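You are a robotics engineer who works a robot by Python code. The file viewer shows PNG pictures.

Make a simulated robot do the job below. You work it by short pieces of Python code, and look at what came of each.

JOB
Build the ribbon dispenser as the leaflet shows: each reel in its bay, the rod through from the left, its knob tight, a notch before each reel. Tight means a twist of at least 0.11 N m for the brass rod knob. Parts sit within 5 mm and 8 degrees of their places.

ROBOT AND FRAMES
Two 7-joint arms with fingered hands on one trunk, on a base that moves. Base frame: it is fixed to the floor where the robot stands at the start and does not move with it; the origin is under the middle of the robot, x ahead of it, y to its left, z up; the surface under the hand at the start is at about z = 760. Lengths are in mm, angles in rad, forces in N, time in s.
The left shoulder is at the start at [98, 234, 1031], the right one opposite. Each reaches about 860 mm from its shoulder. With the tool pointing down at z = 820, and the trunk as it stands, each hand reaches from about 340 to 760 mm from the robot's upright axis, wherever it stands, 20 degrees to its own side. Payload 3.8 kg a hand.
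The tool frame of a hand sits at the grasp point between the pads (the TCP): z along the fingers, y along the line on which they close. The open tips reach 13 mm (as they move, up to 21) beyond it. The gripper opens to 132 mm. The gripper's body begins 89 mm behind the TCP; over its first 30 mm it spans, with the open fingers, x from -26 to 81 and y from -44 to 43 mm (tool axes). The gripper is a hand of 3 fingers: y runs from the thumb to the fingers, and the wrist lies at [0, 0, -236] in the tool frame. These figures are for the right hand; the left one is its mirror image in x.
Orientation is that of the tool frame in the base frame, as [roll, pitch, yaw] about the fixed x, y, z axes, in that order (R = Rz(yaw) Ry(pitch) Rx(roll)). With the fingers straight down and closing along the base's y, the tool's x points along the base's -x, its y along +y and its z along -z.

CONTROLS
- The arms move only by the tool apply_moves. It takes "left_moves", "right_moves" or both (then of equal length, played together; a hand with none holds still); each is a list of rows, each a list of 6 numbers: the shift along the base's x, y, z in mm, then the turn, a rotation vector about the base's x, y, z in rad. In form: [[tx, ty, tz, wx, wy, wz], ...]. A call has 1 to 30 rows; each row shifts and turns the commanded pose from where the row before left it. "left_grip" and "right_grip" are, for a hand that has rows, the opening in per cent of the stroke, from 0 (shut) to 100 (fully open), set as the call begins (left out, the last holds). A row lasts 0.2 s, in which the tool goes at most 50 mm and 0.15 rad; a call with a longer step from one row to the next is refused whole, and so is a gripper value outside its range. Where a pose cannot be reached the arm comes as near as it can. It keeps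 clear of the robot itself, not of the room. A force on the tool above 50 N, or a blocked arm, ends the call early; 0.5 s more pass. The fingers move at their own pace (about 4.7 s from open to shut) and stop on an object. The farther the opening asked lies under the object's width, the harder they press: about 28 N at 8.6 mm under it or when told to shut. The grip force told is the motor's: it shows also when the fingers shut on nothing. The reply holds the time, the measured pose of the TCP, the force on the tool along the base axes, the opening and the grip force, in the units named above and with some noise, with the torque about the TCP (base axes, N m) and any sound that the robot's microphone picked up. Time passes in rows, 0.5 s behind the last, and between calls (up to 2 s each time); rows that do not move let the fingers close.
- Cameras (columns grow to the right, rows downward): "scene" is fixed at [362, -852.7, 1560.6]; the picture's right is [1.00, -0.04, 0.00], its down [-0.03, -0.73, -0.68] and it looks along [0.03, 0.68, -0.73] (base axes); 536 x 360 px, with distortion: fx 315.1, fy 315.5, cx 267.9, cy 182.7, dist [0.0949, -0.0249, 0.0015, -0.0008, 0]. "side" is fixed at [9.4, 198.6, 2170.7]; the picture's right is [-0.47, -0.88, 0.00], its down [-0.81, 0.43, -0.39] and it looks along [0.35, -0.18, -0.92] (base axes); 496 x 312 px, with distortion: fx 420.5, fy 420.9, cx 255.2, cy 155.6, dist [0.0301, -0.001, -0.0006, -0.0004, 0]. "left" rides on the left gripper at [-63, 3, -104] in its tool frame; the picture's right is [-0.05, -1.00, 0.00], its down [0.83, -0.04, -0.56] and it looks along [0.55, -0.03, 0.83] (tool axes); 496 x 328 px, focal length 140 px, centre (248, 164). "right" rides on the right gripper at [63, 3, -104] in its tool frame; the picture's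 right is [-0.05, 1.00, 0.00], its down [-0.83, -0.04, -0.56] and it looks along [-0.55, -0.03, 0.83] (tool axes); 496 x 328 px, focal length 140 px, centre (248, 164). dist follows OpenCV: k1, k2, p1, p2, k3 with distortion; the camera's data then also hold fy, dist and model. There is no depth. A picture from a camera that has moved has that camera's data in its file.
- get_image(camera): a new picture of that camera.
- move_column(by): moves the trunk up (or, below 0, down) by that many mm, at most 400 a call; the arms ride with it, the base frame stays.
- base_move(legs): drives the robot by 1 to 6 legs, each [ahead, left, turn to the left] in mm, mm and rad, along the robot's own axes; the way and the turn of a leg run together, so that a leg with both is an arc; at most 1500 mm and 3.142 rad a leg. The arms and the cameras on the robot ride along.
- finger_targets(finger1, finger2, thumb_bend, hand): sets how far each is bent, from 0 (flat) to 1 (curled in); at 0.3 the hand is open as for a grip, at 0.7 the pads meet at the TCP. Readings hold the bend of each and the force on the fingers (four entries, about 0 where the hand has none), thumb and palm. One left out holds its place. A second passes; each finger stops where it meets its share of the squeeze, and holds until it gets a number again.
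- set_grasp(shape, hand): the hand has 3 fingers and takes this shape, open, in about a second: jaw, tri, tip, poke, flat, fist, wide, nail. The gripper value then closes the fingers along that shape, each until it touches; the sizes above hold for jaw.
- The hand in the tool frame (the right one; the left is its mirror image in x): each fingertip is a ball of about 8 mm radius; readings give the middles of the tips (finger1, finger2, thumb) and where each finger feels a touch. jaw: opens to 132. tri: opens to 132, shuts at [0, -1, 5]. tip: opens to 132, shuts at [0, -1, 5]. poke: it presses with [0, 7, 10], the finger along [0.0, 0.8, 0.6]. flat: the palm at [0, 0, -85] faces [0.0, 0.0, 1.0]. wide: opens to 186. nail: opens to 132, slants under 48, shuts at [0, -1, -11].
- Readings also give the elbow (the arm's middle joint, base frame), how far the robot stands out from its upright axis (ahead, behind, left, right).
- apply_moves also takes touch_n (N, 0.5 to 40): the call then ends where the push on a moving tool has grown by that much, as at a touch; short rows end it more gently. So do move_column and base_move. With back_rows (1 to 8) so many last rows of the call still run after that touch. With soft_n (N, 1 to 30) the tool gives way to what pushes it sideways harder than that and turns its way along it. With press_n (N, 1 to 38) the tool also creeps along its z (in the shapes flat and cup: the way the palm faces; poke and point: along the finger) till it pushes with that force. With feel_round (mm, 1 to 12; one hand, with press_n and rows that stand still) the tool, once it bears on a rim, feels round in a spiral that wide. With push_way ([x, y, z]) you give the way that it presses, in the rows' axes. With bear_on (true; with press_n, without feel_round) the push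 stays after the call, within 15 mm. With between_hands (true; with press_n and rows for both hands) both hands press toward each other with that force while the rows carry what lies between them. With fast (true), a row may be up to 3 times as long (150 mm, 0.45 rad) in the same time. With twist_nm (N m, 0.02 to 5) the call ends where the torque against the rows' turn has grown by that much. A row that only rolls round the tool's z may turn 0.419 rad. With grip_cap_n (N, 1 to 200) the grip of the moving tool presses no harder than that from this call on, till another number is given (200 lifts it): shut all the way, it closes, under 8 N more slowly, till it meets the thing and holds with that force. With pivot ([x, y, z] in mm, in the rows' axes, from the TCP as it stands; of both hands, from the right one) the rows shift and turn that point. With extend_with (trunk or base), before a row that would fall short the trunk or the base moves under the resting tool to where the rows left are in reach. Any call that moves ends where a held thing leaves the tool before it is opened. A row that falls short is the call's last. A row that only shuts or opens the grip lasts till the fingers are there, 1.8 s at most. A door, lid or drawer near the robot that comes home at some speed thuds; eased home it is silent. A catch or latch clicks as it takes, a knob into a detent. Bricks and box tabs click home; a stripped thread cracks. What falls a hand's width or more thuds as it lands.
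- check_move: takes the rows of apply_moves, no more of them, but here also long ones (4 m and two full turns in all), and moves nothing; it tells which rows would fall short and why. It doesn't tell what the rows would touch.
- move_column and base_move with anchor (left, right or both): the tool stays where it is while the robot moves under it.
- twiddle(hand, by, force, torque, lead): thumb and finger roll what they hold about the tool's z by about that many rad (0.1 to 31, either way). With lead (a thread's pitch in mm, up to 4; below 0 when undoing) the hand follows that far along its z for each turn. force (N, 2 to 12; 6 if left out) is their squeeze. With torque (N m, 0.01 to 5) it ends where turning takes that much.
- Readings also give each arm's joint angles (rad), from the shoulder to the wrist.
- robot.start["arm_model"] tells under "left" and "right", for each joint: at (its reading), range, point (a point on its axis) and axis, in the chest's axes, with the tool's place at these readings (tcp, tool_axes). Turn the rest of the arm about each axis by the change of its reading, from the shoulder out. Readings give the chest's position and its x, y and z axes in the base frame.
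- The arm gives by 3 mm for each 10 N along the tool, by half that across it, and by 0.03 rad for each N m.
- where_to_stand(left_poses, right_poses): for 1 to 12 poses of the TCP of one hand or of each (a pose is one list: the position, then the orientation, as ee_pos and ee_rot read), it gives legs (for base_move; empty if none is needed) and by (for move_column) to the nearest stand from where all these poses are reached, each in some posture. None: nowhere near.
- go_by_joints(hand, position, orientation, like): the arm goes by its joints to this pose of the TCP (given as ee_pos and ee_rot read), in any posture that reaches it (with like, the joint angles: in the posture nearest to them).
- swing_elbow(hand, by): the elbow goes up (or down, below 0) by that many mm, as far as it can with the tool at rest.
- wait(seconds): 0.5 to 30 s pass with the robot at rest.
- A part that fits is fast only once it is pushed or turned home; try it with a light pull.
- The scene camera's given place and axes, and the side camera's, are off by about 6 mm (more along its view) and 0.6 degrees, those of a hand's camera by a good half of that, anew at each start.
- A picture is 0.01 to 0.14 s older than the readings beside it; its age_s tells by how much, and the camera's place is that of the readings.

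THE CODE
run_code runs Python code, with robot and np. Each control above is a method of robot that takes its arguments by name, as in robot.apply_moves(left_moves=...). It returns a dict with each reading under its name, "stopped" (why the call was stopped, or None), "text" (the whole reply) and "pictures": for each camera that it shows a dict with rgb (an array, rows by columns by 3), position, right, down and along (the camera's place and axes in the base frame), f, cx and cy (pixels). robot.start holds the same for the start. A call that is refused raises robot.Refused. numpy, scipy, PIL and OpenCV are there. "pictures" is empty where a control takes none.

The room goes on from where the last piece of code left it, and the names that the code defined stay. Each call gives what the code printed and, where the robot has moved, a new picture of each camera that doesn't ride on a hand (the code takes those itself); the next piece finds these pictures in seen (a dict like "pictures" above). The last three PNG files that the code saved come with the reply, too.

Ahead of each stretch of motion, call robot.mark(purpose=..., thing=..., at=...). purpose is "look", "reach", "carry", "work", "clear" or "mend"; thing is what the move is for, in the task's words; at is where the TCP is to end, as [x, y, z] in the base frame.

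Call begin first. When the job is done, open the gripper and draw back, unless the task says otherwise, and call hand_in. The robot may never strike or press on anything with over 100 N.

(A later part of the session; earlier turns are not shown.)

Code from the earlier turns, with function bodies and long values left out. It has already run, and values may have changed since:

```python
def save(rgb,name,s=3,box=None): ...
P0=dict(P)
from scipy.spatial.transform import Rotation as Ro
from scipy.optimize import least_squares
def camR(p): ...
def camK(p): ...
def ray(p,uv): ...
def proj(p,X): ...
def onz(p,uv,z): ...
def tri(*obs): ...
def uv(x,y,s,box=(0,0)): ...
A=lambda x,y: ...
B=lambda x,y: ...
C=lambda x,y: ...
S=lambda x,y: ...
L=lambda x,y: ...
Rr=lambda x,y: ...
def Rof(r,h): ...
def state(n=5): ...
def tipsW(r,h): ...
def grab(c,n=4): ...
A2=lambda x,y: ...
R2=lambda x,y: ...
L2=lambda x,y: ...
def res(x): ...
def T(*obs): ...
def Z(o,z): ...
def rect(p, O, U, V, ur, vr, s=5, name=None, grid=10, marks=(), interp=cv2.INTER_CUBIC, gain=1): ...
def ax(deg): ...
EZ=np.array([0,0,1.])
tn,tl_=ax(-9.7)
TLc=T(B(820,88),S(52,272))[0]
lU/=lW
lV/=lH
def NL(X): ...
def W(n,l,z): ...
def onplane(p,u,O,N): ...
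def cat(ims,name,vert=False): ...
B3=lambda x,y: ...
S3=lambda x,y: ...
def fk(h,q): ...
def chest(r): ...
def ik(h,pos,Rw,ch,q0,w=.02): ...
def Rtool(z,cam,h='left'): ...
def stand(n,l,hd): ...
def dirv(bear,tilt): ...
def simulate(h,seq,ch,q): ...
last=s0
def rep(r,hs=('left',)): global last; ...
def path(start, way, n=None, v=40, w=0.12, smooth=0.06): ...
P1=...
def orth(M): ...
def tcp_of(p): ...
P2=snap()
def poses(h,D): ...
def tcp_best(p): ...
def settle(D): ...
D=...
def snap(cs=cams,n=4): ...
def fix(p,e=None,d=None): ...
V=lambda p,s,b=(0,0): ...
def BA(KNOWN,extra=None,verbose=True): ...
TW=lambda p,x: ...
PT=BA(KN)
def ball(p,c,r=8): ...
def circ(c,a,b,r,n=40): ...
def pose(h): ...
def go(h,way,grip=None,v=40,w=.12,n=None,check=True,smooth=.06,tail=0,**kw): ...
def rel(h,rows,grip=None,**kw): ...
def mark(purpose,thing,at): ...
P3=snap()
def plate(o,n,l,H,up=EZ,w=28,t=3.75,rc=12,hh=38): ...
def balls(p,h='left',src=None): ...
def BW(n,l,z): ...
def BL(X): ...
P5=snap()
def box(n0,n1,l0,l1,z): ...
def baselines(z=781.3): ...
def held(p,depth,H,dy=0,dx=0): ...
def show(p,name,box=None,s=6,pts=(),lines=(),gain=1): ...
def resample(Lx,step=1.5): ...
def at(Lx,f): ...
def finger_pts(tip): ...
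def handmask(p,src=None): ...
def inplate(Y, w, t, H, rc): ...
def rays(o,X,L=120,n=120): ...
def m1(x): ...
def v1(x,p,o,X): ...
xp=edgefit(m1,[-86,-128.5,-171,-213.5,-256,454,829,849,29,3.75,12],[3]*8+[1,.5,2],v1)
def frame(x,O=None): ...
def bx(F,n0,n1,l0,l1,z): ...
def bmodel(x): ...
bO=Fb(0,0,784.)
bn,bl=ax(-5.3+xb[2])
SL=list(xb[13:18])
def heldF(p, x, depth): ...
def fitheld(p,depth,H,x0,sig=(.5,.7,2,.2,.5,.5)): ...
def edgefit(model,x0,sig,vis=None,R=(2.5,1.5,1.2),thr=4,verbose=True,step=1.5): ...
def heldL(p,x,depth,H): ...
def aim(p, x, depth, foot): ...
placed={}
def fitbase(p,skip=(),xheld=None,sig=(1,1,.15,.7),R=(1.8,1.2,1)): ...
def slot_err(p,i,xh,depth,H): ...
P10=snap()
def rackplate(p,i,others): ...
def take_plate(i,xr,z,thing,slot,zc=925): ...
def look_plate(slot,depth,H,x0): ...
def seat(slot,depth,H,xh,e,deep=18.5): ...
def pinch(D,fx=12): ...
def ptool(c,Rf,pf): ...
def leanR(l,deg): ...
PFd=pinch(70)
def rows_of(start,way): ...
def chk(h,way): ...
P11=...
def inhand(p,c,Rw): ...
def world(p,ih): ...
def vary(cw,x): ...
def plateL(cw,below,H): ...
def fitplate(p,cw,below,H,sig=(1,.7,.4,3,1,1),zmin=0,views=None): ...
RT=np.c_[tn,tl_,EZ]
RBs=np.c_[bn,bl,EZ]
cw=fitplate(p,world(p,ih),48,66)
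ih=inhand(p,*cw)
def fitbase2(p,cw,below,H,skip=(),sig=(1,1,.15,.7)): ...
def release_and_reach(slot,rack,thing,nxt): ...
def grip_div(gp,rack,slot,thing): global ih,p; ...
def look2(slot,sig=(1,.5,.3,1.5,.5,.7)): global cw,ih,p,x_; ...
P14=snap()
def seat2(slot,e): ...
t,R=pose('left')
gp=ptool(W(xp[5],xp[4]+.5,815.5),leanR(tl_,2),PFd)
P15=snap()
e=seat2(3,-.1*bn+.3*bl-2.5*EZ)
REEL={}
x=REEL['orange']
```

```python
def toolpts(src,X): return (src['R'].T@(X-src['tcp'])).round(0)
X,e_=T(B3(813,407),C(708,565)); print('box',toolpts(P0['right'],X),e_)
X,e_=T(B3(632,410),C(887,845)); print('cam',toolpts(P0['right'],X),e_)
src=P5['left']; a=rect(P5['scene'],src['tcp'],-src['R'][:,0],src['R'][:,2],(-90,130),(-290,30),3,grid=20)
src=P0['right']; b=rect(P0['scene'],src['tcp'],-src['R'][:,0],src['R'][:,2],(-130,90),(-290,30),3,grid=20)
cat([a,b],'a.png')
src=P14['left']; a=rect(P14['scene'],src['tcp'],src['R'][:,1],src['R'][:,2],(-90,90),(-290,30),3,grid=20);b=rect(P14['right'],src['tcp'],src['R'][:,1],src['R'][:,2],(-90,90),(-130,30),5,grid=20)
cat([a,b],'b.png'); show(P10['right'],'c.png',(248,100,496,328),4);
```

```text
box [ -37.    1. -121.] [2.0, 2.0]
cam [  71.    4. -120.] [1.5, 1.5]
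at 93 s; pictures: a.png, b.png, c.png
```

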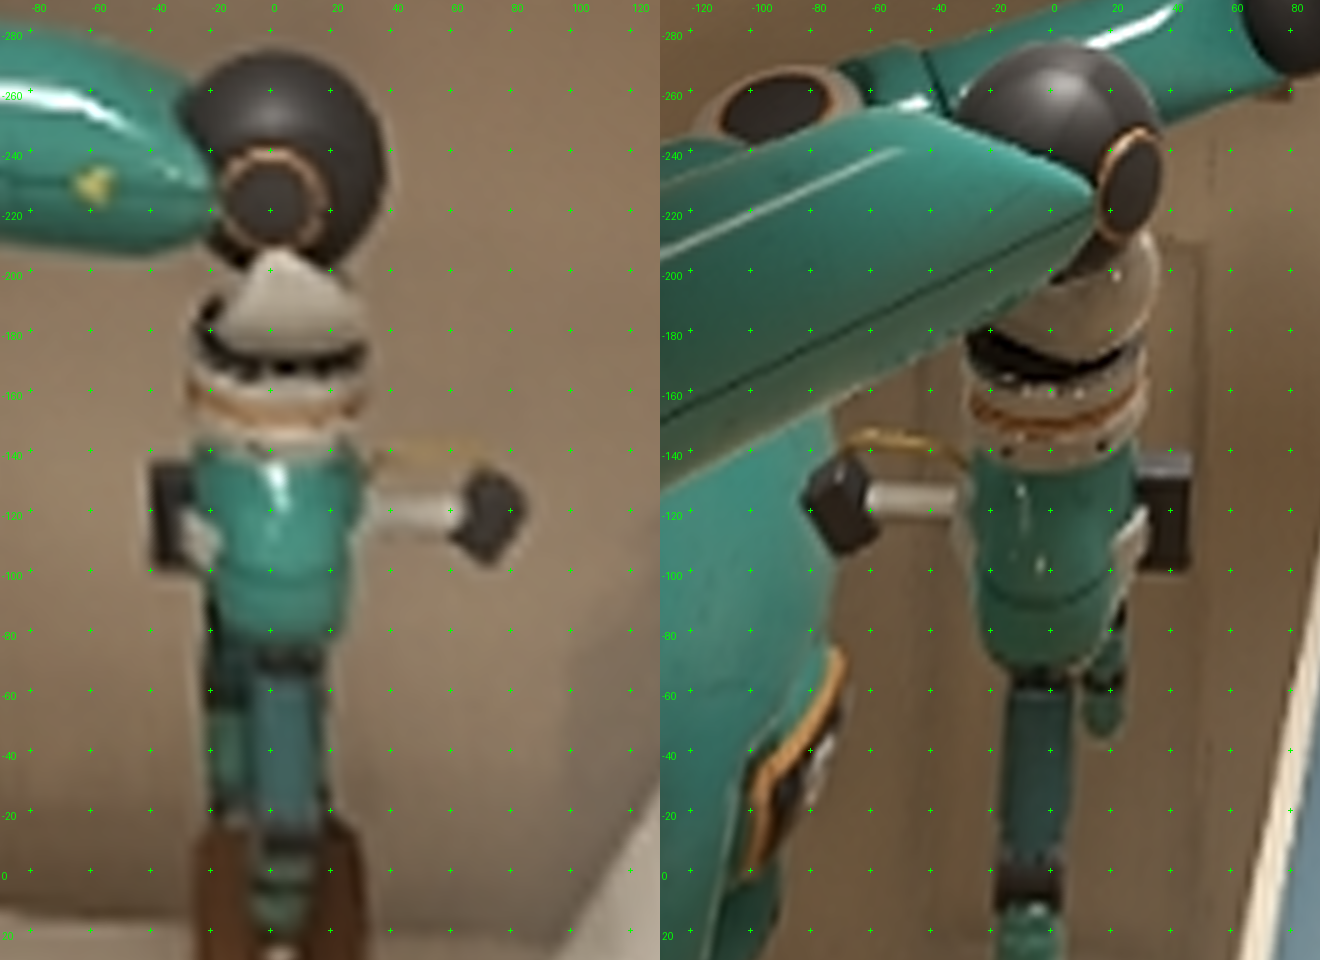

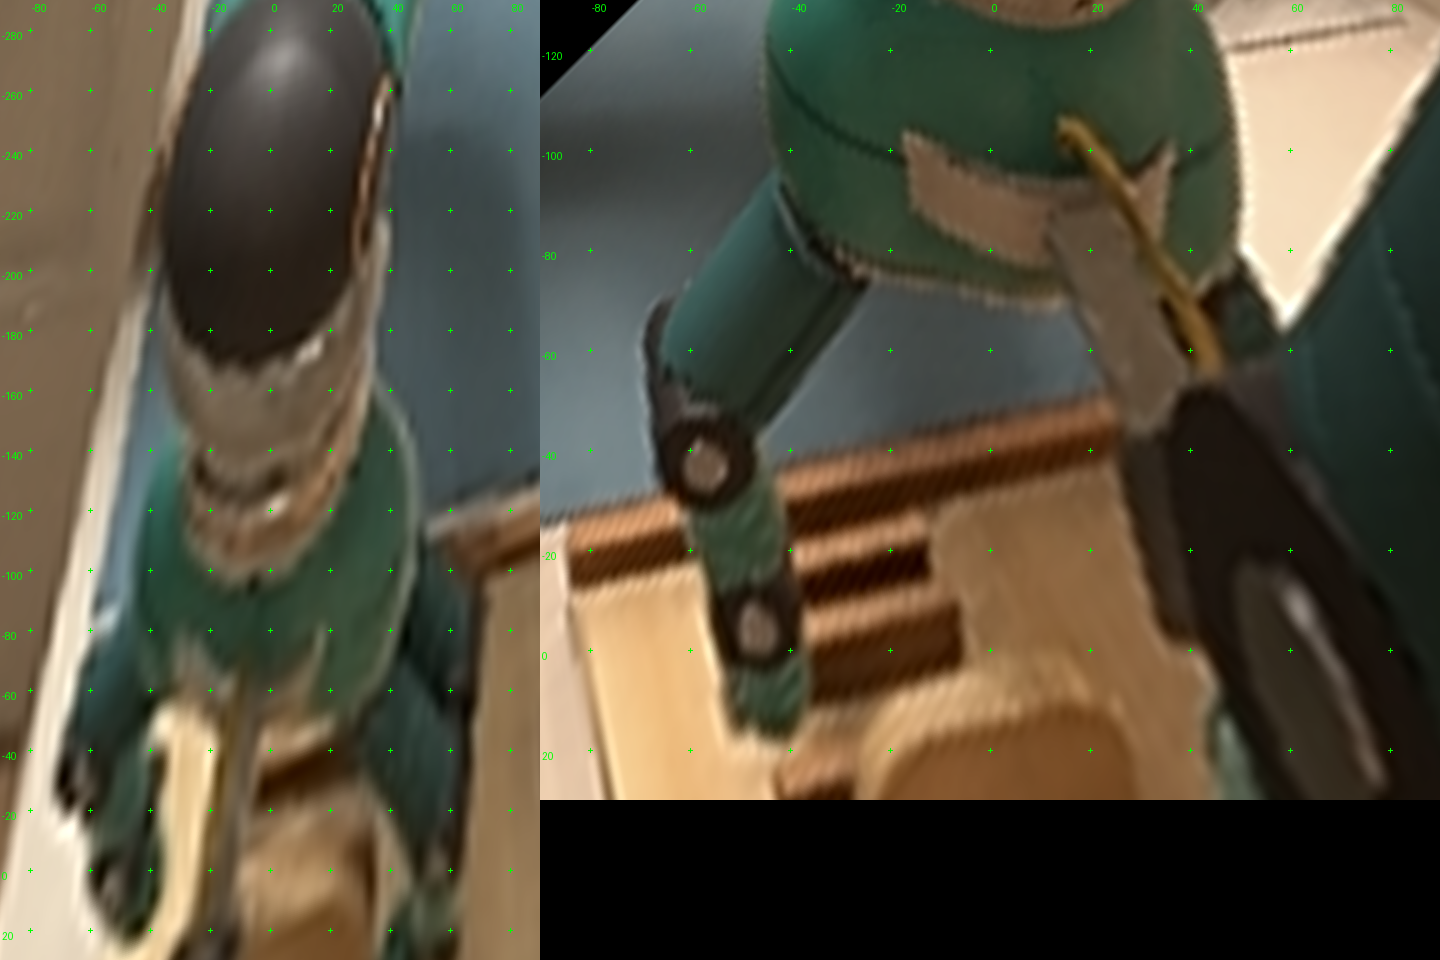

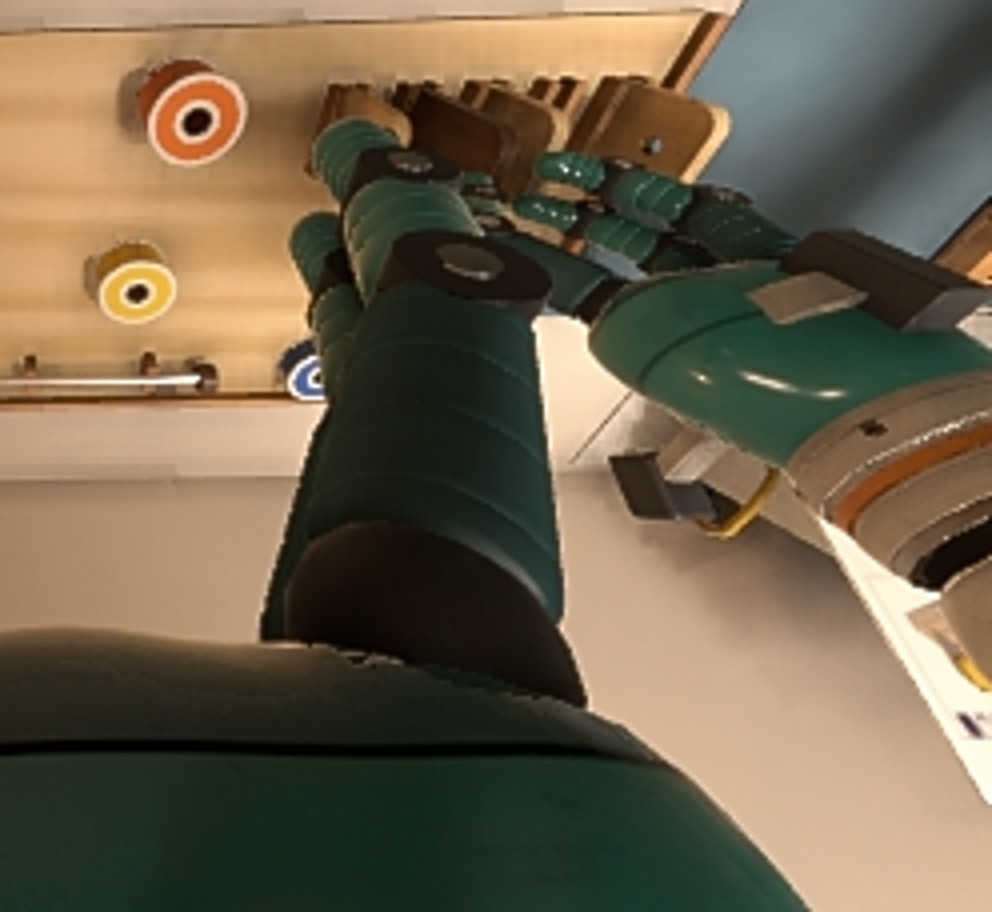

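```python
def finger_pts(tip):
    x,y,z=tip; s=np.sign(y); a=abs(y)
    return np.array([[x,y,z],[x,s*np.interp(a,[9,21,45,74],[25,33.5,49,70.5]),np.interp(a,[9,21,45,74],[-11,-13.5,-17,-16.5])],[x,s*np.interp(a,[9,21,45,74],[43,47,55,58]),np.interp(a,[9,74],[-43,-49])],[x,s*36,-88]])
def gridbox(lo,hi,st=6):
    g=np.array(np.meshgrid(*[np.linspace(a,b,max(2,int((b-a)/st)+1)) for a,b in zip(lo,hi)])).reshape(3,-1).T; return g
def handmodel(ys,h='left'):
    m=-1 if h=='left' else 1; parts={}
    for nm,tip in zip(['f1','f2','th'],[[12*m,ys[0],4.8],[-12*m,ys[1],4.8],[0,-ys[2],3.8]]):
        f=np.linspace(0,3,37); parts[nm]=(at(finger_pts(tip),f)[0],np.interp(f,[0,1,2,3],[7.8,9,11,13]))
    t=np.linspace(0,2*np.pi,30); sq=lambda v:np.sign(v)*abs(v)**.6
    parts['palm']=(np.array([[28*sq(np.cos(a)),46*sq(np.sin(a)),z] for a in t for z in np.linspace(-138,-85,8)]),0)
    parts['box']=(gridbox([-44,-13,-136],[-26,13,-101])*[m,1,1],0); parts['cam']=(gridbox([30,-12,-135],[85,18,-100])*[m,1,1],0)
    parts['wrist']=(np.array([[0,0,z] for z in(-150,-165,-180,-200,-236)]),np.array([31,31,31,31,39]))
    return parts
def sdbox(Y,lo,hi): q=abs(Y-(np.array(lo)+hi)/2)-(np.array(hi)-lo)/2; return np.linalg.norm(np.maximum(q,0),axis=-1)+np.minimum(q.max(-1),0)
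def sdcyl(Y,c,r,z0,z1): q=np.c_[np.hypot(Y[:,0]-c[0],Y[:,1]-c[1])-r,abs(Y[:,2]-(z0+z1)/2)-(z1-z0)/2]; return np.linalg.norm(np.maximum(q,0),axis=-1)+np.minimum(q.max(-1),0)
def sdplate(Y,l,top): 
    q=np.c_[sdbox(Y[:,[0,2]],[6.1-15.2,700],[6.1+15.2,top-13.3])-13.3,abs(Y[:,1]-l)-4]; return np.linalg.norm(np.maximum(q,0),axis=-1)+np.minimum(q.max(-1),0)
ontray=set(REEL)|{'bar','knob','rod'}
def obstacles(X,skip=()):
    Y=X@RT; Yb=(X-[bO[0],bO[1],0])@RBs; o={'table':sdbox(Y,[347,-545,700],[800,575,760]),'tray':sdbox(Y,[383,-507,750],[710,-50,767]),'rimL':sdbox(Y,[383,-58,750],[710,-50,776]),'rimF':sdbox(Y,[702,-507,750],[710,-50,776]),
      'racks':sdbox(Y,[424,-267,760],[485,-74,779]),'base':sdbox(Yb,[-48,-101,760],[48,101,784]),'wall':630-Y[:,1],
      'leaflet':sdbox((X-TLc)@np.c_[lU,lV,np.cross(lU,lV)],[0,0,-4],[421,310,4])}
    for k in ontray-set(skip):
        o[k]=sdcyl(Y,REEL[k][:2],28,767,REEL[k][2]) if k in REEL else sdbox(Y,[553,-256,767],[560,-88,806]) if k=='bar' else sdcyl(Y,[520.5,-176],13,767,780) if k=='knob' else sdbox(Y,[652,-495,767],[677,-297,796])
    for i in range(5): o['plate%d'%i]=sdplate(Yb,SL[i],854.5 if i in(0,4) else 834.5)
    return o
def clear(ps,ys,h='left',skip=(),lim=12):
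    out=[]
    for nm,(X,r) in handmodel(ys,h).items():
        for k,d in obstacles(ps[0]+X@ps[1].T,skip).items():
            if (d-r).min()<lim: out.append((round(float((d-r).min()),1),nm,k))
    return sorted(out)
PFr=pinch(68)
BAY=dict(zip(['purple','orange','blue','yellow'],[(a+b)/2 for a,b in zip(SL,SL[1:])])); WID=dict(purple=16,orange=38,blue=22,yellow=30)
def reelpick(k,bear,al,hz): return ptool(W(REEL[k][0],REEL[k][1],767+hz),Rtool(dirv(bear,90-al),EZ),PFr)
def reelplace(k,al,hz): return ptool(BW(6.1,BAY[k]+WID[k]/2-hz,811.5),leanR(bl,al),PFr)
ch=chest(last); print(NL(ch[0]+ch[1]@fk('left',last['left_joint angles'])[2][1]))
for k,bears,als,hz in [('purple',(-90,-100),(16,20,24),9.5),('blue',(-70,-80),(20,25),11),('yellow',(-50,-60),(20,25),14),('orange',(-70,-90),(20,25),18)]:
    for al in als:
        print(k,al,'place',clear(reelplace(k,al,hz),[60,33.5,33.5]))
        for b in bears:
            ps=reelpick(k,b,al,hz); print('   pick',b,clear(ps,[60,42,42],skip=[k]))
    simulate('left',[('     ik',)+reelpick(k,bears[0],als[1],hz),('     back',)+reelplace(k,als[1],hz)],ch,last['left_joint angles'])
```

```text
[ 185.2  103.8 1026. ]
purple 16 place [(2.4, 'f2', 'plate1'), (2.5, 'th', 'plate1'), (5.3, 'th', 'plate0'), (5.5, 'f2', 'plate0')]
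   pick -90 [(-3.0, 'th', 'bar'), (0.3, 'th', 'tray'), (0.9, 'th', 'rimL'), (3.2, 'f2', 'tray'), (7.3, 'th', 'table'), (7.4, 'box', 'table'), (7.8, 'f2', 'rimL'), (10.2, 'f2', 'table')]
   pick -100 [(-11.9, 'wrist', 'leaflet'), (-1.0, 'th', 'rimL'), (0.3, 'th', 'tray'), (3.2, 'f2', 'tray'), (3.2, 'th', 'bar'), (7.3, 'th', 'table'), (7.4, 'box', 'table'), (9.3, 'f2', 'rimL'), (10.2, 'f2', 'table')]
purple 20 place [(2.2, 'f2', 'plate1'), (2.4, 'th', 'plate1'), (5.3, 'th', 'plate0'), (5.5, 'f2', 'plate0')]
   pick -90 [(-3.2, 'th', 'bar'), (0.3, 'th', 'tray'), (3.2, 'f2', 'tray'), (4.4, 'th', 'rimL'), (7.3, 'th', 'table'), (10.2, 'f2', 'table'), (11.5, 'f2', 'rimL')]
   pick -100 [(-3.4, 'wrist', 'leaflet'), (0.3, 'th', 'tray'), (2.1, 'th', 'rimL'), (3.1, 'th', 'bar'), (3.2, 'f2', 'tray'), (7.3, 'th', 'table'), (10.2, 'f2', 'table')]
purple 24 place [(1.9, 'f2', 'plate1'), (2.2, 'th', 'plate1'), (5.3, 'th', 'plate0'), (5.5, 'f2', 'plate0')]
   pick -90 [(-3.4, 'th', 'bar'), (0.3, 'th', 'tray'), (3.2, 'f2', 'tray'), (7.3, 'th', 'table'), (7.8, 'th', 'rimL'), (10.2, 'f2', 'table')]
   pick -100 [(0.3, 'th', 'tray'), (3.0, 'th', 'bar'), (3.2, 'f2', 'tray'), (5.1, 'wrist', 'leaflet'), (5.2, 'th', 'rimL'), (7.3, 'th', 'table'), (10.2, 'f2', 'table')]
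     ik [ 1.26  1.01 -0.83  1.68 -0.89  0.77 -2.99] 0.1 [391.1 314.2 886.2]
     back [ 1.45  1.82 -1.01  1.87 -1.7   1.55 -2.77] 0.0 [ 265.8  411.4 1086.2]
blue 20 place [(4.9, 'f2', 'plate3'), (5.9, 'th', 'plate3'), (6.6, 'th', 'plate2'), (6.9, 'f2', 'plate2')]
   pick -70 [(-6.8, 'box', 'purple'), (-4.3, 'f2', 'rimF'), (1.5, 'palm', 'purple'), (1.8, 'th', 'tray'), (4.7, 'f2', 'tray'), (8.8, 'th', 'table'), (9.7, 'box', 'tray'), (11.7, 'f2', 'table')]
   pick -80 [(-4.5, 'box', 'purple'), (-4.3, 'f2', 'rimF'), (1.5, 'palm', 'purple'), (1.8, 'th', 'tray'), (4.7, 'f2', 'tray'), (8.3, 'th', 'purple'), (8.8, 'th', 'table'), (9.7, 'box', 'tray'), (11.7, 'f2', 'table')]
blue 25 place [(4.3, 'f2', 'plate3'), (5.3, 'th', 'plate3'), (6.6, 'th', 'plate2'), (6.9, 'f2', 'plate2'), (10.8, 'f1', 'plate4')]
   pick -70 [(-4.3, 'f2', 'rimF'), (1.8, 'th', 'tray'), (3.0, 'box', 'purple'), (4.7, 'f2', 'tray'), (8.8, 'th', 'table'), (9.5, 'palm', 'purple'), (11.7, 'f2', 'table')]
   pick -80 [(-4.3, 'f2', 'rimF'), (1.8, 'th', 'tray'), (3.0, 'box', 'purple'), (4.7, 'f2', 'tray'), (8.8, 'th', 'table'), (9.5, 'palm', 'purple'), (11.7, 'f2', 'table')]
     ik [ 1.57  0.88 -1.2   1.77 -1.88  0.34 -1.77] 0.1 [452.2 256.6 923.7]
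     back [ 1.85  1.66 -1.38  2.02 -1.75  1.69 -2.47] 0.0 [ 319.5  392.6 1083.9]
yellow 20 place [(7.7, 'f2', 'plate4'), (9.4, 'th', 'plate3'), (9.6, 'f2', 'plate3'), (9.7, 'th', 'plate4')]
   pick -50 [(4.8, 'th', 'tray'), (7.7, 'f2', 'tray'), (10.5, 'th', 'orange'), (10.8, 'box', 'racks'), (11.8, 'th', 'table')]
   pick -60 [(4.8, 'th', 'tray'), (7.7, 'f2', 'tray'), (9.8, 'box', 'racks'), (11.8, 'th', 'table'), (11.9, 'palm', 'bar')]
yellow 25 place [(6.8, 'f2', 'plate4'), (8.6, 'th', 'plate4'), (9.4, 'th', 'plate3'), (9.6, 'f2', 'plate3')]
   pick -50 [(4.8, 'th', 'tray'), (7.7, 'f2', 'tray'), (11.8, 'th', 'table')]
   pick -60 [(4.8, 'th', 'tray'), (7.7, 'f2', 'tray'), (11.8, 'th', 'table')]
     ik [ 2.2   0.31 -1.78  1.84 -2.85  1.    0.05] 9.0 [ 501.8   32.1 1041.7]
     back [ 2.79  1.39 -2.56  2.02 -1.53  1.28 -2.34] 0.0 [ 357.2  326.4 1193.3]
orange 20 place [(11.3, 'f2', 'plate2')]
   pick -70 [(8.8, 'th', 'tray'), (11.7, 'f2', 'tray')]
   pick -90 [(4.7, 'box', 'racks'), (8.8, 'th', 'tray'), (11.7, 'f2', 'tray')]
orange 25 place [(10.1, 'f2', 'plate2')]
   pick -70 [(8.8, 'th', 'tray'), (11.7, 'f2', 'tray')]
   pick -90 [(8.8, 'th', 'tray'), (11.7, 'f2', 'tray')]
     ik [ 1.04  0.18 -0.96  2.17 -2.85  1.13 -1.47] 2.2 [336.5  96.8 733.5]
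     back [ 1.03  1.55 -0.39  1.94 -1.93  1.91 -2.68] 0.0 [ 292.4  410.  1005. ]
at 93 s; pictures: none, as the robot has not moved
```

```python
def armclear(el,ps,skip=(),lim=40):
    wr=ps[0]-236*ps[1][:,2]; f=np.linspace(0,1,15)[:,None]; X=el*(1-f)+wr*f; r=np.interp(f[:,0],[0,1],[52,39])
    return sorted((round(float((d-r).min())),k) for k,d in obstacles(X,skip).items() if (d-r).min()<lim)
def ikz(h,ps,ch,q0,zel):
    cp,cR=ch
    def f(q):
        p,R,pts=fk(h,q); return np.r_[(cp+cR@p-ps[0])/100,Ro.from_matrix(ps[1].T@cR@R).as_rotvec(),((cp+cR@pts[3])[2]-zel)/500,.001*(q-q0)]
    s=least_squares(f,q0); return s.x,cp+cR@fk(h,s.x)[2][3]
for k,b,al,hz in [('purple',-98,30,10),('purple',-98,33,10),('blue',-50,30,12),('blue',-58,30,12),('yellow',-65,30,15),('yellow',-72,30,15),('orange',-90,30,19),('orange',-100,30,19)]:
    ps=reelpick(k,b,al,hz); print(k,b,al,'pick',clear(ps,[60,40,40],skip=[k],lim=9),'\n   place',clear(reelplace(k,al,hz),[60,33.5,33.5],lim=15))
    for zel in(880,930,980,1030):
        q,el=ikz('left',ps,ch,np.array([1.6,.7,-1.2,1.8,-1.6,.6,-1.7]),zel); print('      ',q.round(2),NL(el),armclear(el,ps))
t,R=pose('left'); ps=reelpick('purple',-98,32,10); chk('left',[(t+EZ*70,R),(ps[0]+EZ*50,ps[1]),ps])
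```

```text
purple -98 30 pick [(1.2, 'th', 'tray'), (2.6, 'th', 'bar'), (3.3, 'f2', 'tray'), (8.2, 'th', 'table')] 
   place [(1.4, 'f2', 'plate1'), (1.6, 'th', 'plate1'), (4.1, 'cam', 'plate4'), (5.7, 'th', 'plate0'), (6.0, 'f2', 'plate0'), (11.9, 'f1', 'base')]
       [ 1.32  0.9  -0.72  1.61 -1.14  1.07 -2.84] [412.3 285.6 880. ] [(15, 'plate4'), (24, 'leaflet')]
       [ 1.48  1.02 -1.01  1.61 -0.9   0.9  -2.96] [425.5 299.5 930. ] [(24, 'leaflet'), (31, 'plate4')]
       [ 1.69  1.09 -1.33  1.62 -0.62  0.77 -3.15] [438.7 300.  980. ] [(24, 'leaflet')]
       [ 1.93  1.1  -1.69  1.62 -0.27  0.69 -3.41] [ 451.9  287.3 1030. ] [(24, 'leaflet')]
purple -98 33 pick [(1.2, 'th', 'tray'), (2.4, 'th', 'bar'), (3.3, 'f2', 'tray'), (8.2, 'th', 'table')] 
   place [(-0.2, 'cam', 'plate4'), (1.2, 'f2', 'plate1'), (1.4, 'th', 'plate1'), (5.7, 'th', 'plate0'), (6.0, 'f2', 'plate0'), (11.1, 'f1', 'base')]
       [ 1.33  0.89 -0.7   1.62 -1.22  1.11 -2.77] [415.2 281.8 880. ] [(19, 'plate4'), (31, 'leaflet')]
       [ 1.49  1.01 -0.98  1.63 -1.    0.93 -2.88] [427.6 296.9 930. ] [(31, 'leaflet'), (35, 'plate4')]
       [ 1.69  1.08 -1.3   1.64 -0.74  0.79 -3.04] [439.7 298.7 980. ] [(31, 'leaflet')]
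       [ 1.92  1.1  -1.65  1.64 -0.4   0.69 -3.28] [ 451.7  287.6 1030. ] [(31, 'leaflet')]
blue -50 30 pick [(1.5, 'f2', 'rimF'), (3.2, 'th', 'tray'), (5.3, 'f2', 'tray')] 
   place [(3.3, 'f2', 'plate3'), (4.0, 'th', 'plate3'), (7.6, 'th', 'plate2'), (7.8, 'f2', 'plate2'), (7.9, 'f1', 'plate4'), (11.9, 'f1', 'base')]
       [ 1.46  0.75 -1.04  1.95 -2.64  0.82 -1.  ] [445.8 231.5 880. ] [(36, 'plate4')]
       [ 1.63  0.83 -1.26  1.95 -2.71  0.74 -0.76] [465.  236.1 930. ] []
       [ 1.82  0.86 -1.49  1.96 -2.81  0.67 -0.49] [479.7 230.1 980. ] []
       [ 2.02  0.86 -1.73  1.96 -2.96  0.62 -0.18] [ 490.   213.6 1030. ] []
blue -58 30 pick [(-1.3, 'f2', 'rimF'), (3.2, 'th', 'tray'), (5.3, 'f2', 'tray')] 
   place [(3.3, 'f2', 'plate3'), (4.0, 'th', 'plate3'), (7.6, 'th', 'plate2'), (7.8, 'f2', 'plate2'), (7.9, 'f1', 'plate4'), (11.9, 'f1', 'base')]
       [ 1.44  0.78 -0.99  1.89 -2.4   0.71 -1.3 ] [441.6 239.8 880. ] [(38, 'plate4')]
       [ 1.61  0.86 -1.22  1.9  -2.48  0.58 -1.05] [460.1 246.2 930. ] []
       [ 1.8   0.9  -1.47  1.9  -2.64  0.48 -0.74] [474.6 241.4 980. ] []
       [ 2.    0.89 -1.72  1.9  -2.91  0.41 -0.32] [ 485.3  225.7 1030. ] []
yellow -65 30 pick [(6.2, 'th', 'tray'), (8.3, 'f2', 'tray')] 
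   place [(5.7, 'f2', 'plate4'), (7.1, 'th', 'plate4'), (10.3, 'th', 'plate3'), (10.5, 'f2', 'plate3'), (11.9, 'f1', 'base')]
       [ 1.62  0.39 -1.2   1.81 -2.66  0.84 -0.99] [474.5 107.2 880. ] []
       [ 1.79  0.45 -1.38  1.82 -2.7   0.76 -0.75] [494.4 106.8 930. ] []
       [ 1.96  0.46 -1.56  1.82 -2.78  0.68 -0.49] [505.7  97.6 980. ] []
       [ 2.13  0.45 -1.74  1.82 -2.89  0.62 -0.19] [ 508.8   79.8 1030. ] []
yellow -72 30 pick [(6.2, 'th', 'tray'), (8.3, 'f2', 'tray'), (8.9, 'box', 'bar')] 
   place [(5.7, 'f2', 'plate4'), (7.1, 'th', 'plate4'), (10.3, 'th', 'plate3'), (10.5, 'f2', 'plate3'), (11.9, 'f1', 'base')]
       [ 1.61  0.42 -1.17  1.77 -2.47  0.74 -1.23] [474.3 116.1 880. ] []
       [ 1.78  0.48 -1.35  1.77 -2.53  0.62 -0.98] [494.1 117.2 930. ] []
       [ 1.94  0.5  -1.54  1.78 -2.65  0.52 -0.69] [505.7 109.  980. ] []
       [ 2.12  0.48 -1.74  1.77 -2.85  0.45 -0.3 ] [ 509.4   91.5 1030. ] []
orange -90 30 pick [] 
   place [(8.4, 'f2', 'plate2'), (10.3, 'th', 'plate2'), (11.9, 'f1', 'base'), (13.5, 'cam', 'plate4'), (14.2, 'th', 'plate1'), (14.4, 'f2', 'plate1')]
       [ 1.59  0.5  -1.24  2.05 -2.34  0.71 -1.37] [472.1 142.5 880. ] []
       [ 1.76  0.54 -1.41  2.06 -2.43  0.58 -1.14] [492.3 139.9 930. ] []
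       [ 1.93  0.56 -1.57  2.06 -2.61  0.47 -0.84] [504.7 129.3 980. ] []
       [ 2.1   0.54 -1.74  2.06 -2.89  0.4  -0.42] [ 509.5  110.7 1030. ] []
orange -100 30 pick [] 
   place [(8.4, 'f2', 'plate2'), (10.3, 'th', 'plate2'), (11.9, 'f1', 'base'), (13.5, 'cam', 'plate4'), (14.2, 'th', 'plate1'), (14.4, 'f2', 'plate1')]
       [ 1.59  0.5  -1.19  1.95 -1.94  0.67 -1.82] [472.  143.2 880. ] []
       [ 1.76  0.55 -1.37  1.95 -1.94  0.49 -1.7 ] [491.9 143.1 930. ] []
       [ 1.92  0.57 -1.55  1.95 -2.01  0.32 -1.51] [504.3 134.2 980. ] []
       [ 2.1   0.56 -1.73  1.95 -2.35  0.16 -1.06] [ 509.3  116.7 1030. ] []
every row is in reach
left fingertips at the last pose, as now bent (base frame): [[606.0, -233.0, 797.0], [621.0, -226.0, 778.0], [554.0, -204.0, 778.0]]
at 93 s; pictures: scene, side
```

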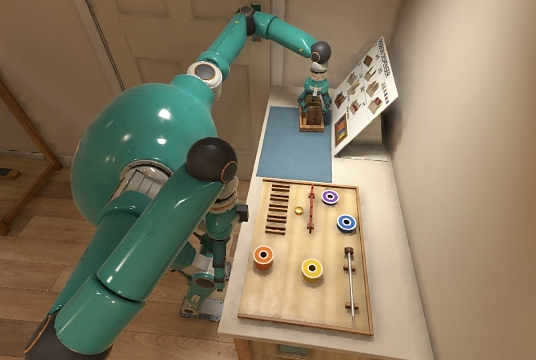

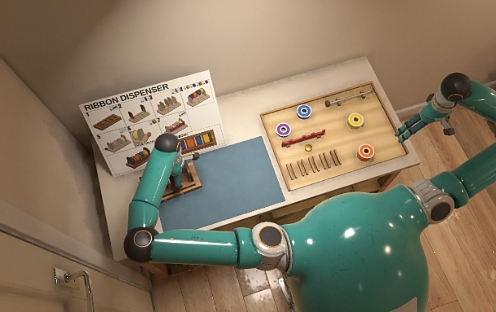

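```python
t,R=pose('left'); mark('clear','third divider',t+EZ*70)
rel('left',[[0,0,0]],grip=56); placed[3]=834.5
gp=reelpick('orange',-88,30,18.5); mark('reach','orange reel',gp[0])
def slerp(Ra,Rb,s): return Ro.from_rotvec(Ro.from_matrix(Rb@Ra.T).as_rotvec()*s).as_matrix()@Ra
go('left',[(t+EZ*72,R),(W(490,0,900),slerp(R,gp[1],.35)),(gp[0]+EZ*80+tl_*20,gp[1]),(gp[0]+EZ*38,gp[1])],smooth=.03)
P16=snap(); p=P16['left']
def fitreel(p,k):
    x=edgefit(lambda x:[(p,circ(W(*x[:3]),tn,tl_,r)) for r in (28,23.7,13.25,8.1)],REEL[k][:3],[1.5,1.5,.4]); 
    show(p,'a.png',(165,70,335,210),6,lines=[circ(W(*x[:3]),tn,tl_,r) for r in (28,8.1)]+[circ(W(x[0],x[1],767),tn,tl_,28)]+balls(p)); return x
x=fitreel(p,'orange'); print(REEL['orange'],armclear(np.array(last['left_elbow']),pose('left')))
```

```text
t 94.5 stopped: None
   left_mean force : [-0.38, 0.03, -0.08]
   right_mean force : [0.26, 0.0, -0.31]
   left joints allow a turn about the tool's z of : [0.175, -5.76]
   stops so far : 1
   left NL [548.7 295.  821.8] xyz [590.6, 198.3, 821.8] rot [3.136, -0.034, 1.28] F [0.1, -0.4, 0.3] M [-0.01, 0.01, 0.04] w 74.7 g 0.1
     tips [[-12.0, 44.0, 5.4], [12.0, 45.3, 6.1], [-0.5, -46.4, 3.5]] ff [0.1, 0.0, 0.0, 0.1, 0.0, 0.0] bend [0.48, 0.48, 0.48] q [1.841, 1.808, -1.354, 1.915, -1.408, 1.417, -2.745] elbow [ 273.5  403.5 1101.4]
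t 99.3 stopped: None
   left joints allow a turn about the tool's z of : [2.618, -3.84]
   stops so far : 1
   left NL [ 431.5 -354.4  833. ] xyz [365.6, -422.0, 833.0] rot [2.831, 1.014, 1.091] F [-0.4, 1.4, -0.5] M [-0.01, 0.02, 0.01] w 75.0 g 0.1
     tips [[-12.1, 44.2, 5.8], [12.0, 45.3, 6.1], [-0.5, -46.4, 3.5]] ff [0.0, 0.0, 0.0, 0.1, 0.0, 0.0] bend [0.48, 0.48, 0.48] q [1.721, 0.531, -1.255, 2.117, -2.353, 0.747, -1.196] elbow [489.1 140.3 921.6]
fit [ 433.12 -356.3   805.93] 
 sd [0.04 0.07 0.15] n 308 med 0.27
[ 433.256 -357.151  805.25    28.004   23.621    8.081    8.056] []
at 99 s; pictures: scene, side, a.png
```

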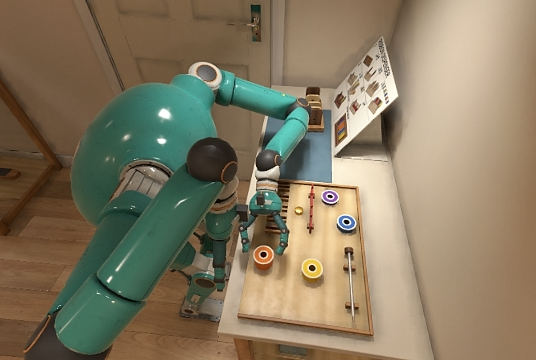

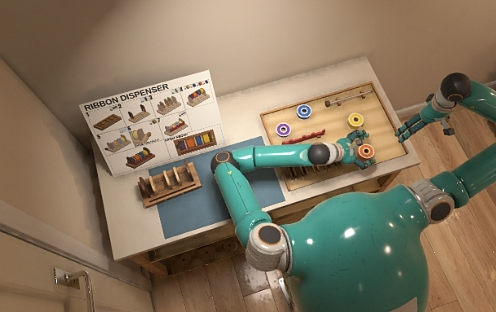

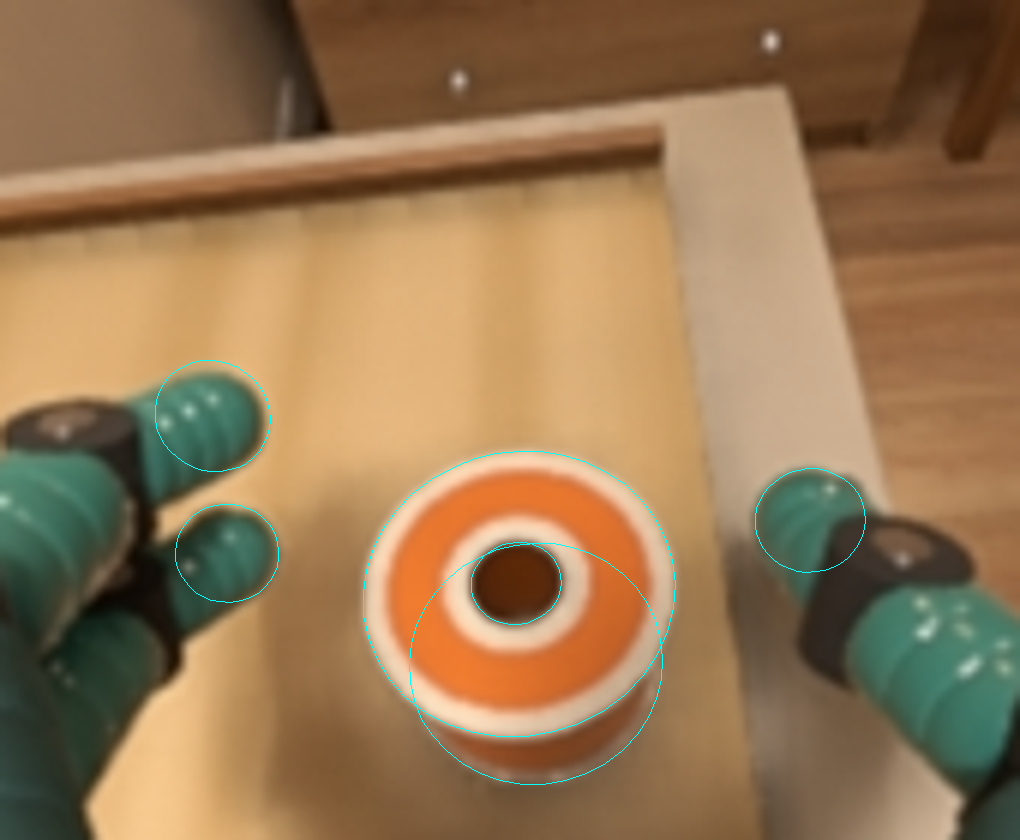

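```python
REEL['orange'][:2]=(REEL['orange'][:2]+x[:2])/2
gp=reelpick('orange',-88,30,18.5)
go('left',[gp],v=15)
t,R=pose('left'); print('err',NL(gp[0]-t))
rep(robot.finger_targets(finger1=.4,finger2=.575,thumb_bend=.575,hand='left'))
P17=snap(); p=P17['left']; x=fitreel(p,'orange')
```

```text
t 100.6 stopped: None
   left joints allow a turn about the tool's z of : [2.443, -3.665]
   stops so far : 1
   left NL [ 433.7 -357.1  792.7] xyz [367.3, -425.1, 792.7] rot [2.826, 1.019, 1.088] F [-0.3, 0.1, 0.0] M [-0.03, 0.03, -0.01] w 75.0 g 0.0
     tips [[-12.1, 44.2, 5.8], [12.0, 45.3, 6.1], [-0.5, -46.4, 3.5]] ff [0.0, 0.1, 0.0, 0.0, 0.0, 0.0] bend [0.48, 0.48, 0.48] q [1.641, 0.508, -1.3, 2.063, -2.429, 0.691, -1.236] elbow [478.8 140.8 893.8]
err [-1.   2.   0.3]
t 101.8 stopped: None
   left_mean force : [0.03, -0.22, 0.04]
   left_touch : [None, [11.3, 29.3, 4.9], [1.8, -25.6, 2.3]]
   right_mean force : [-0.01, -0.01, 0.03]
   stops so far : 1
   left NL [ 433.7 -357.1  792.8] xyz [367.3, -425.1, 792.8] rot [2.827, 1.021, 1.086] F [-0.5, -0.1, -0.6] M [0.01, 0.01, -0.01] w 74.5 g 12.9
     tips [[-12.7, 57.5, 5.9], [12.0, 34.0, 6.8], [0.0, -30.7, 3.6]] ff [0.0, 13.0, 0.0, 0.0, 12.6, 0.0] bend [0.4, 0.54, 0.56] q [1.641, 0.508, -1.3, 2.065, -2.429, 0.691, -1.234] elbow [478.8 140.8 893.8]
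fit [ 435.77 -355.11  806.38] 
 sd [0.03 0.06 0.1 ] n 262 med 0.54
at 102 s; pictures: scene, side, a.png
```

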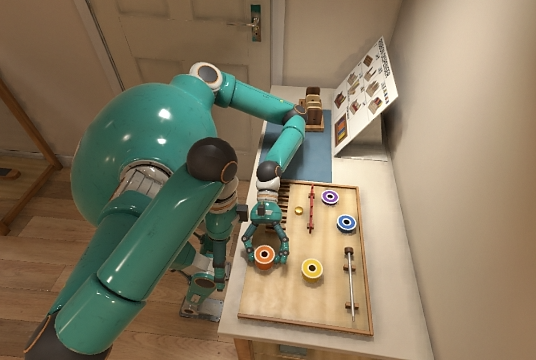

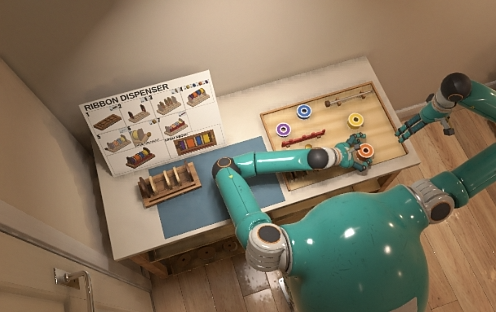

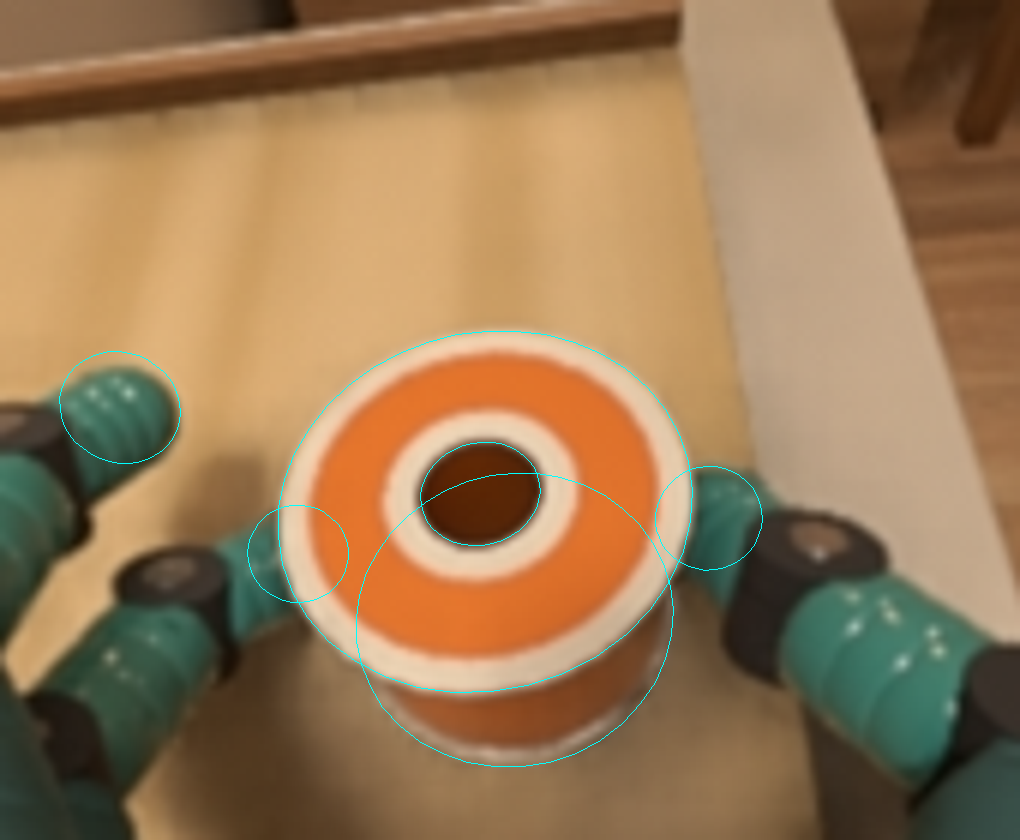

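```python
def reel_ih(p,k,x):
    n=p['R']@PFr[1][:,1]; n[2]=0; n/=np.linalg.norm(n)
    return inhand(p,W(x[0],x[1],x[2]-WID[k]/2),np.c_[n,-EZ,np.cross(n,-EZ)])
def reelL(cw,k,rs=(28,23.7,13.25,8.1)): c,R=cw; return [circ(c-R[:,1]*WID[k]/2,R[:,0],R[:,2],r) for r in rs]
def platesL(): return sum([plateL((BW(6.1,SL[i],768.7),RBs),0,86 if i in(0,4) else 66)[:2] for i in range(5)],[])
def look_reel(k,sig=(1.5,1,1,4,.01,2)):
    global p,cw,ih,D
    D=snap(); p=D['left']; c0=world(p,ih)
    def vis(x,p_,o_,X):
        Q=rays(o_,X,150,100); bad=np.zeros(len(X),bool)
        for i,Hh in placed.items(): bad|=inplate((Q-BW(6.1,SL[i],780))@RBs,30,5.5,Hh-778,13).any(1)
        return ~bad
    cw=vary(c0,edgefit(lambda x:[(p,Lx) for Lx in reelL(vary(c0,x),k)],np.zeros(6),sig,vis,R=(2,1.5,1))); ih=inhand(p,*cw)
    print('centre',BL(cw[0]),'bay',round(BAY[k],1),'turn',np.degrees(Ro.from_matrix(cw[1].T@RBs).as_rotvec()).round(1))
    cat([show(p,None,(165,70,325,240),4.5),show(p,None,(165,70,325,240),4.5,lines=reelL(cw,k)+platesL())],'a.png')
def carry_reel(k,hover=868):
    t,R=pose('left'); tg=ptool(BW(6.1,BAY[k]+.7,hover),RBs,ih); mark('carry',k+' reel',tg[0]-EZ*(hover-811.5))
    c=t+R@ih[0]; Rm=slerp(R,tg[1],.5); mid=W(510,(NL(c)[1]+230)/2-20,900)
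    go('left',[(t+EZ*25,R),(t+EZ*60,R),(mid-Rm@ih[0],Rm),ptool(BW(4,-120,912),RBs,ih),ptool(BW(6.1,BAY[k],905),RBs,ih),tg],v=32,w=.11,smooth=.02)
ih=reel_ih(p,'orange',x); print(ih[0]); carry_reel('orange'); look_reel('orange')
```

```text
[6.386 1.668 0.174]
t 107.9 stopped: None
   left_touch : [None, [11.9, 30.8, 5.4], [1.9, -23.9, 2.7]]
   left joints allow a turn about the tool's z of : [0.349, -5.585]
   stops so far : 1
   left NL [542.6 354.5 864.6] xyz [594.6, 258.0, 864.6] rot [-3.065, -0.513, 1.275] F [-0.5, -0.7, -0.9] M [0.0, 0.04, 0.0] w 73.6 g 13.8
     tips [[-12.7, 57.5, 5.9], [11.9, 35.1, 6.2], [-0.9, -29.9, 4.6]] ff [0.0, 13.3, 0.1, 0.1, 13.0, 0.0] bend [0.4, 0.53, 0.57] q [2.217, 1.74, -1.7, 1.991, -1.756, 1.728, -2.587] elbow [ 297.9  396.1 1114.6]
fit [ 1.1  -0.28 -0.28 -0.56  0.    1.05] 
 sd [0.08 0.2  0.19 0.28 0.01 0.25] n 264 med 0.51
centre [  8.64  23.13 866.88] bay 24.5 turn [ 0.7  0.5 -1. ]
at 108 s; pictures: scene, side, a.png
```

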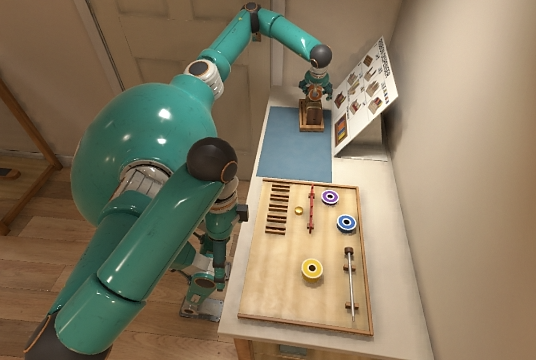

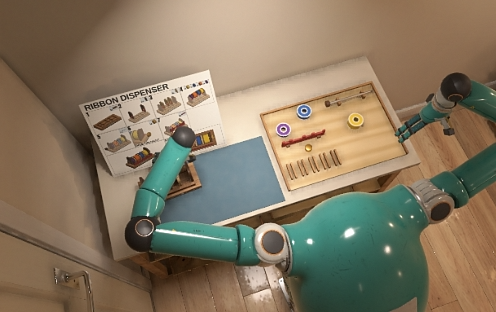

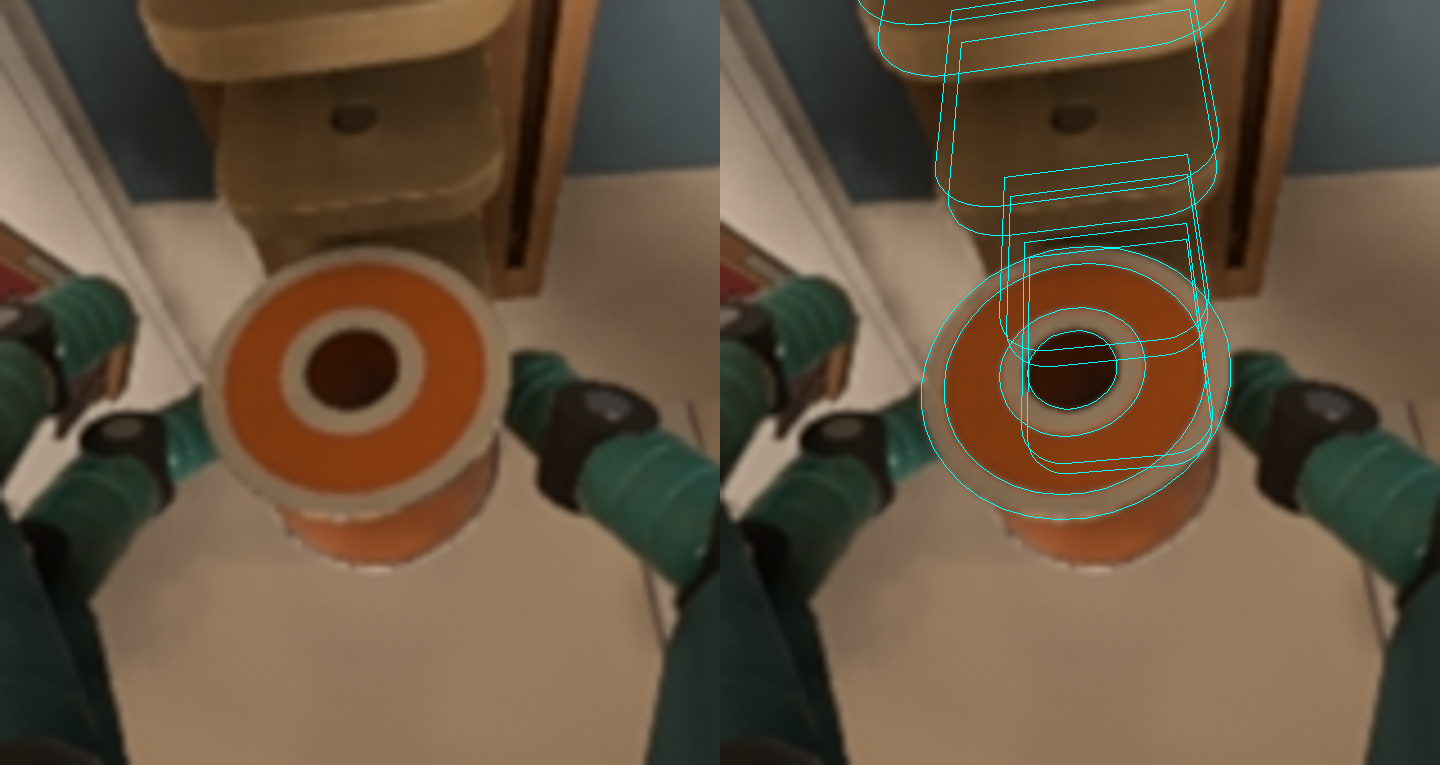

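```python
def lower_reel(k,dl=.7,zend=808.5,touch=3):
    t,R=pose('left'); tg=ptool(BW(5.8,BAY[k]+dl,864),RBs,ih); ys=[abs(x[1]) for x in last['left_fingertips']]
    print(clear((tg[0]-EZ*52.5,tg[1]),ys))
    d=np.r_[tg[0]-t,Ro.from_matrix(tg[1]@R.T).as_rotvec()]; tot=864-zend
    rel('left',[d]+[[0,0,-(tot-6)/10]]*10+[[0,0,-3]]*2,touch_n=touch); look_reel(k)
lower_reel('orange')
```

```text
[(5.3, 'f1', 'base'), (7.0, 'f2', 'plate2'), (8.7, 'cam', 'plate4'), (11.2, 'th', 'plate1'), (11.9, 'f2', 'plate1')]
t 111.2 stopped: stopped in row 13 (left hand): the force on the tool changed by as much as was asked; the commanded pose now lies on the row's line, as far along as the tool got
   left_touch : [None, [11.2, 29.9, 4.3], [1.7, -24.0, 3.2]]
   left joints allow a turn about the tool's z of : [0.349, -5.411]
   stops so far : 1
   stopped in row 13 (left hand) : the force on the tool changed by as much as was asked; the commanded pose now lies on the row's line, as far along as the tool got
   left NL [538.9 358.8 809.7] xyz [591.7, 262.9, 809.7] rot [-3.056, -0.524, 1.253] F [-0.1, 0.1, 0.9] M [0.0, -0.01, -0.03] w 73.5 g 13.3
     tips [[-12.7, 57.5, 5.9], [11.9, 35.1, 6.2], [-0.9, -29.9, 4.6]] ff [0.1, 13.5, 0.0, 0.0, 13.0, 0.1] bend [0.4, 0.53, 0.57] q [2.154, 1.71, -1.81, 2.011, -1.834, 1.595, -2.52] elbow [ 304.4  393.6 1106.7]
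fit [-0.27 -0.44  0.19  0.52 -0.   -0.42] 
 sd [0.78 0.96 0.82 1.83 0.01 1.65] n 34 med 0.57
centre [  5.01  26.89 812.82] bay 24.5 turn [-0.6  0.2  0.3]
at 111 s; pictures: scene, side, a.png
```

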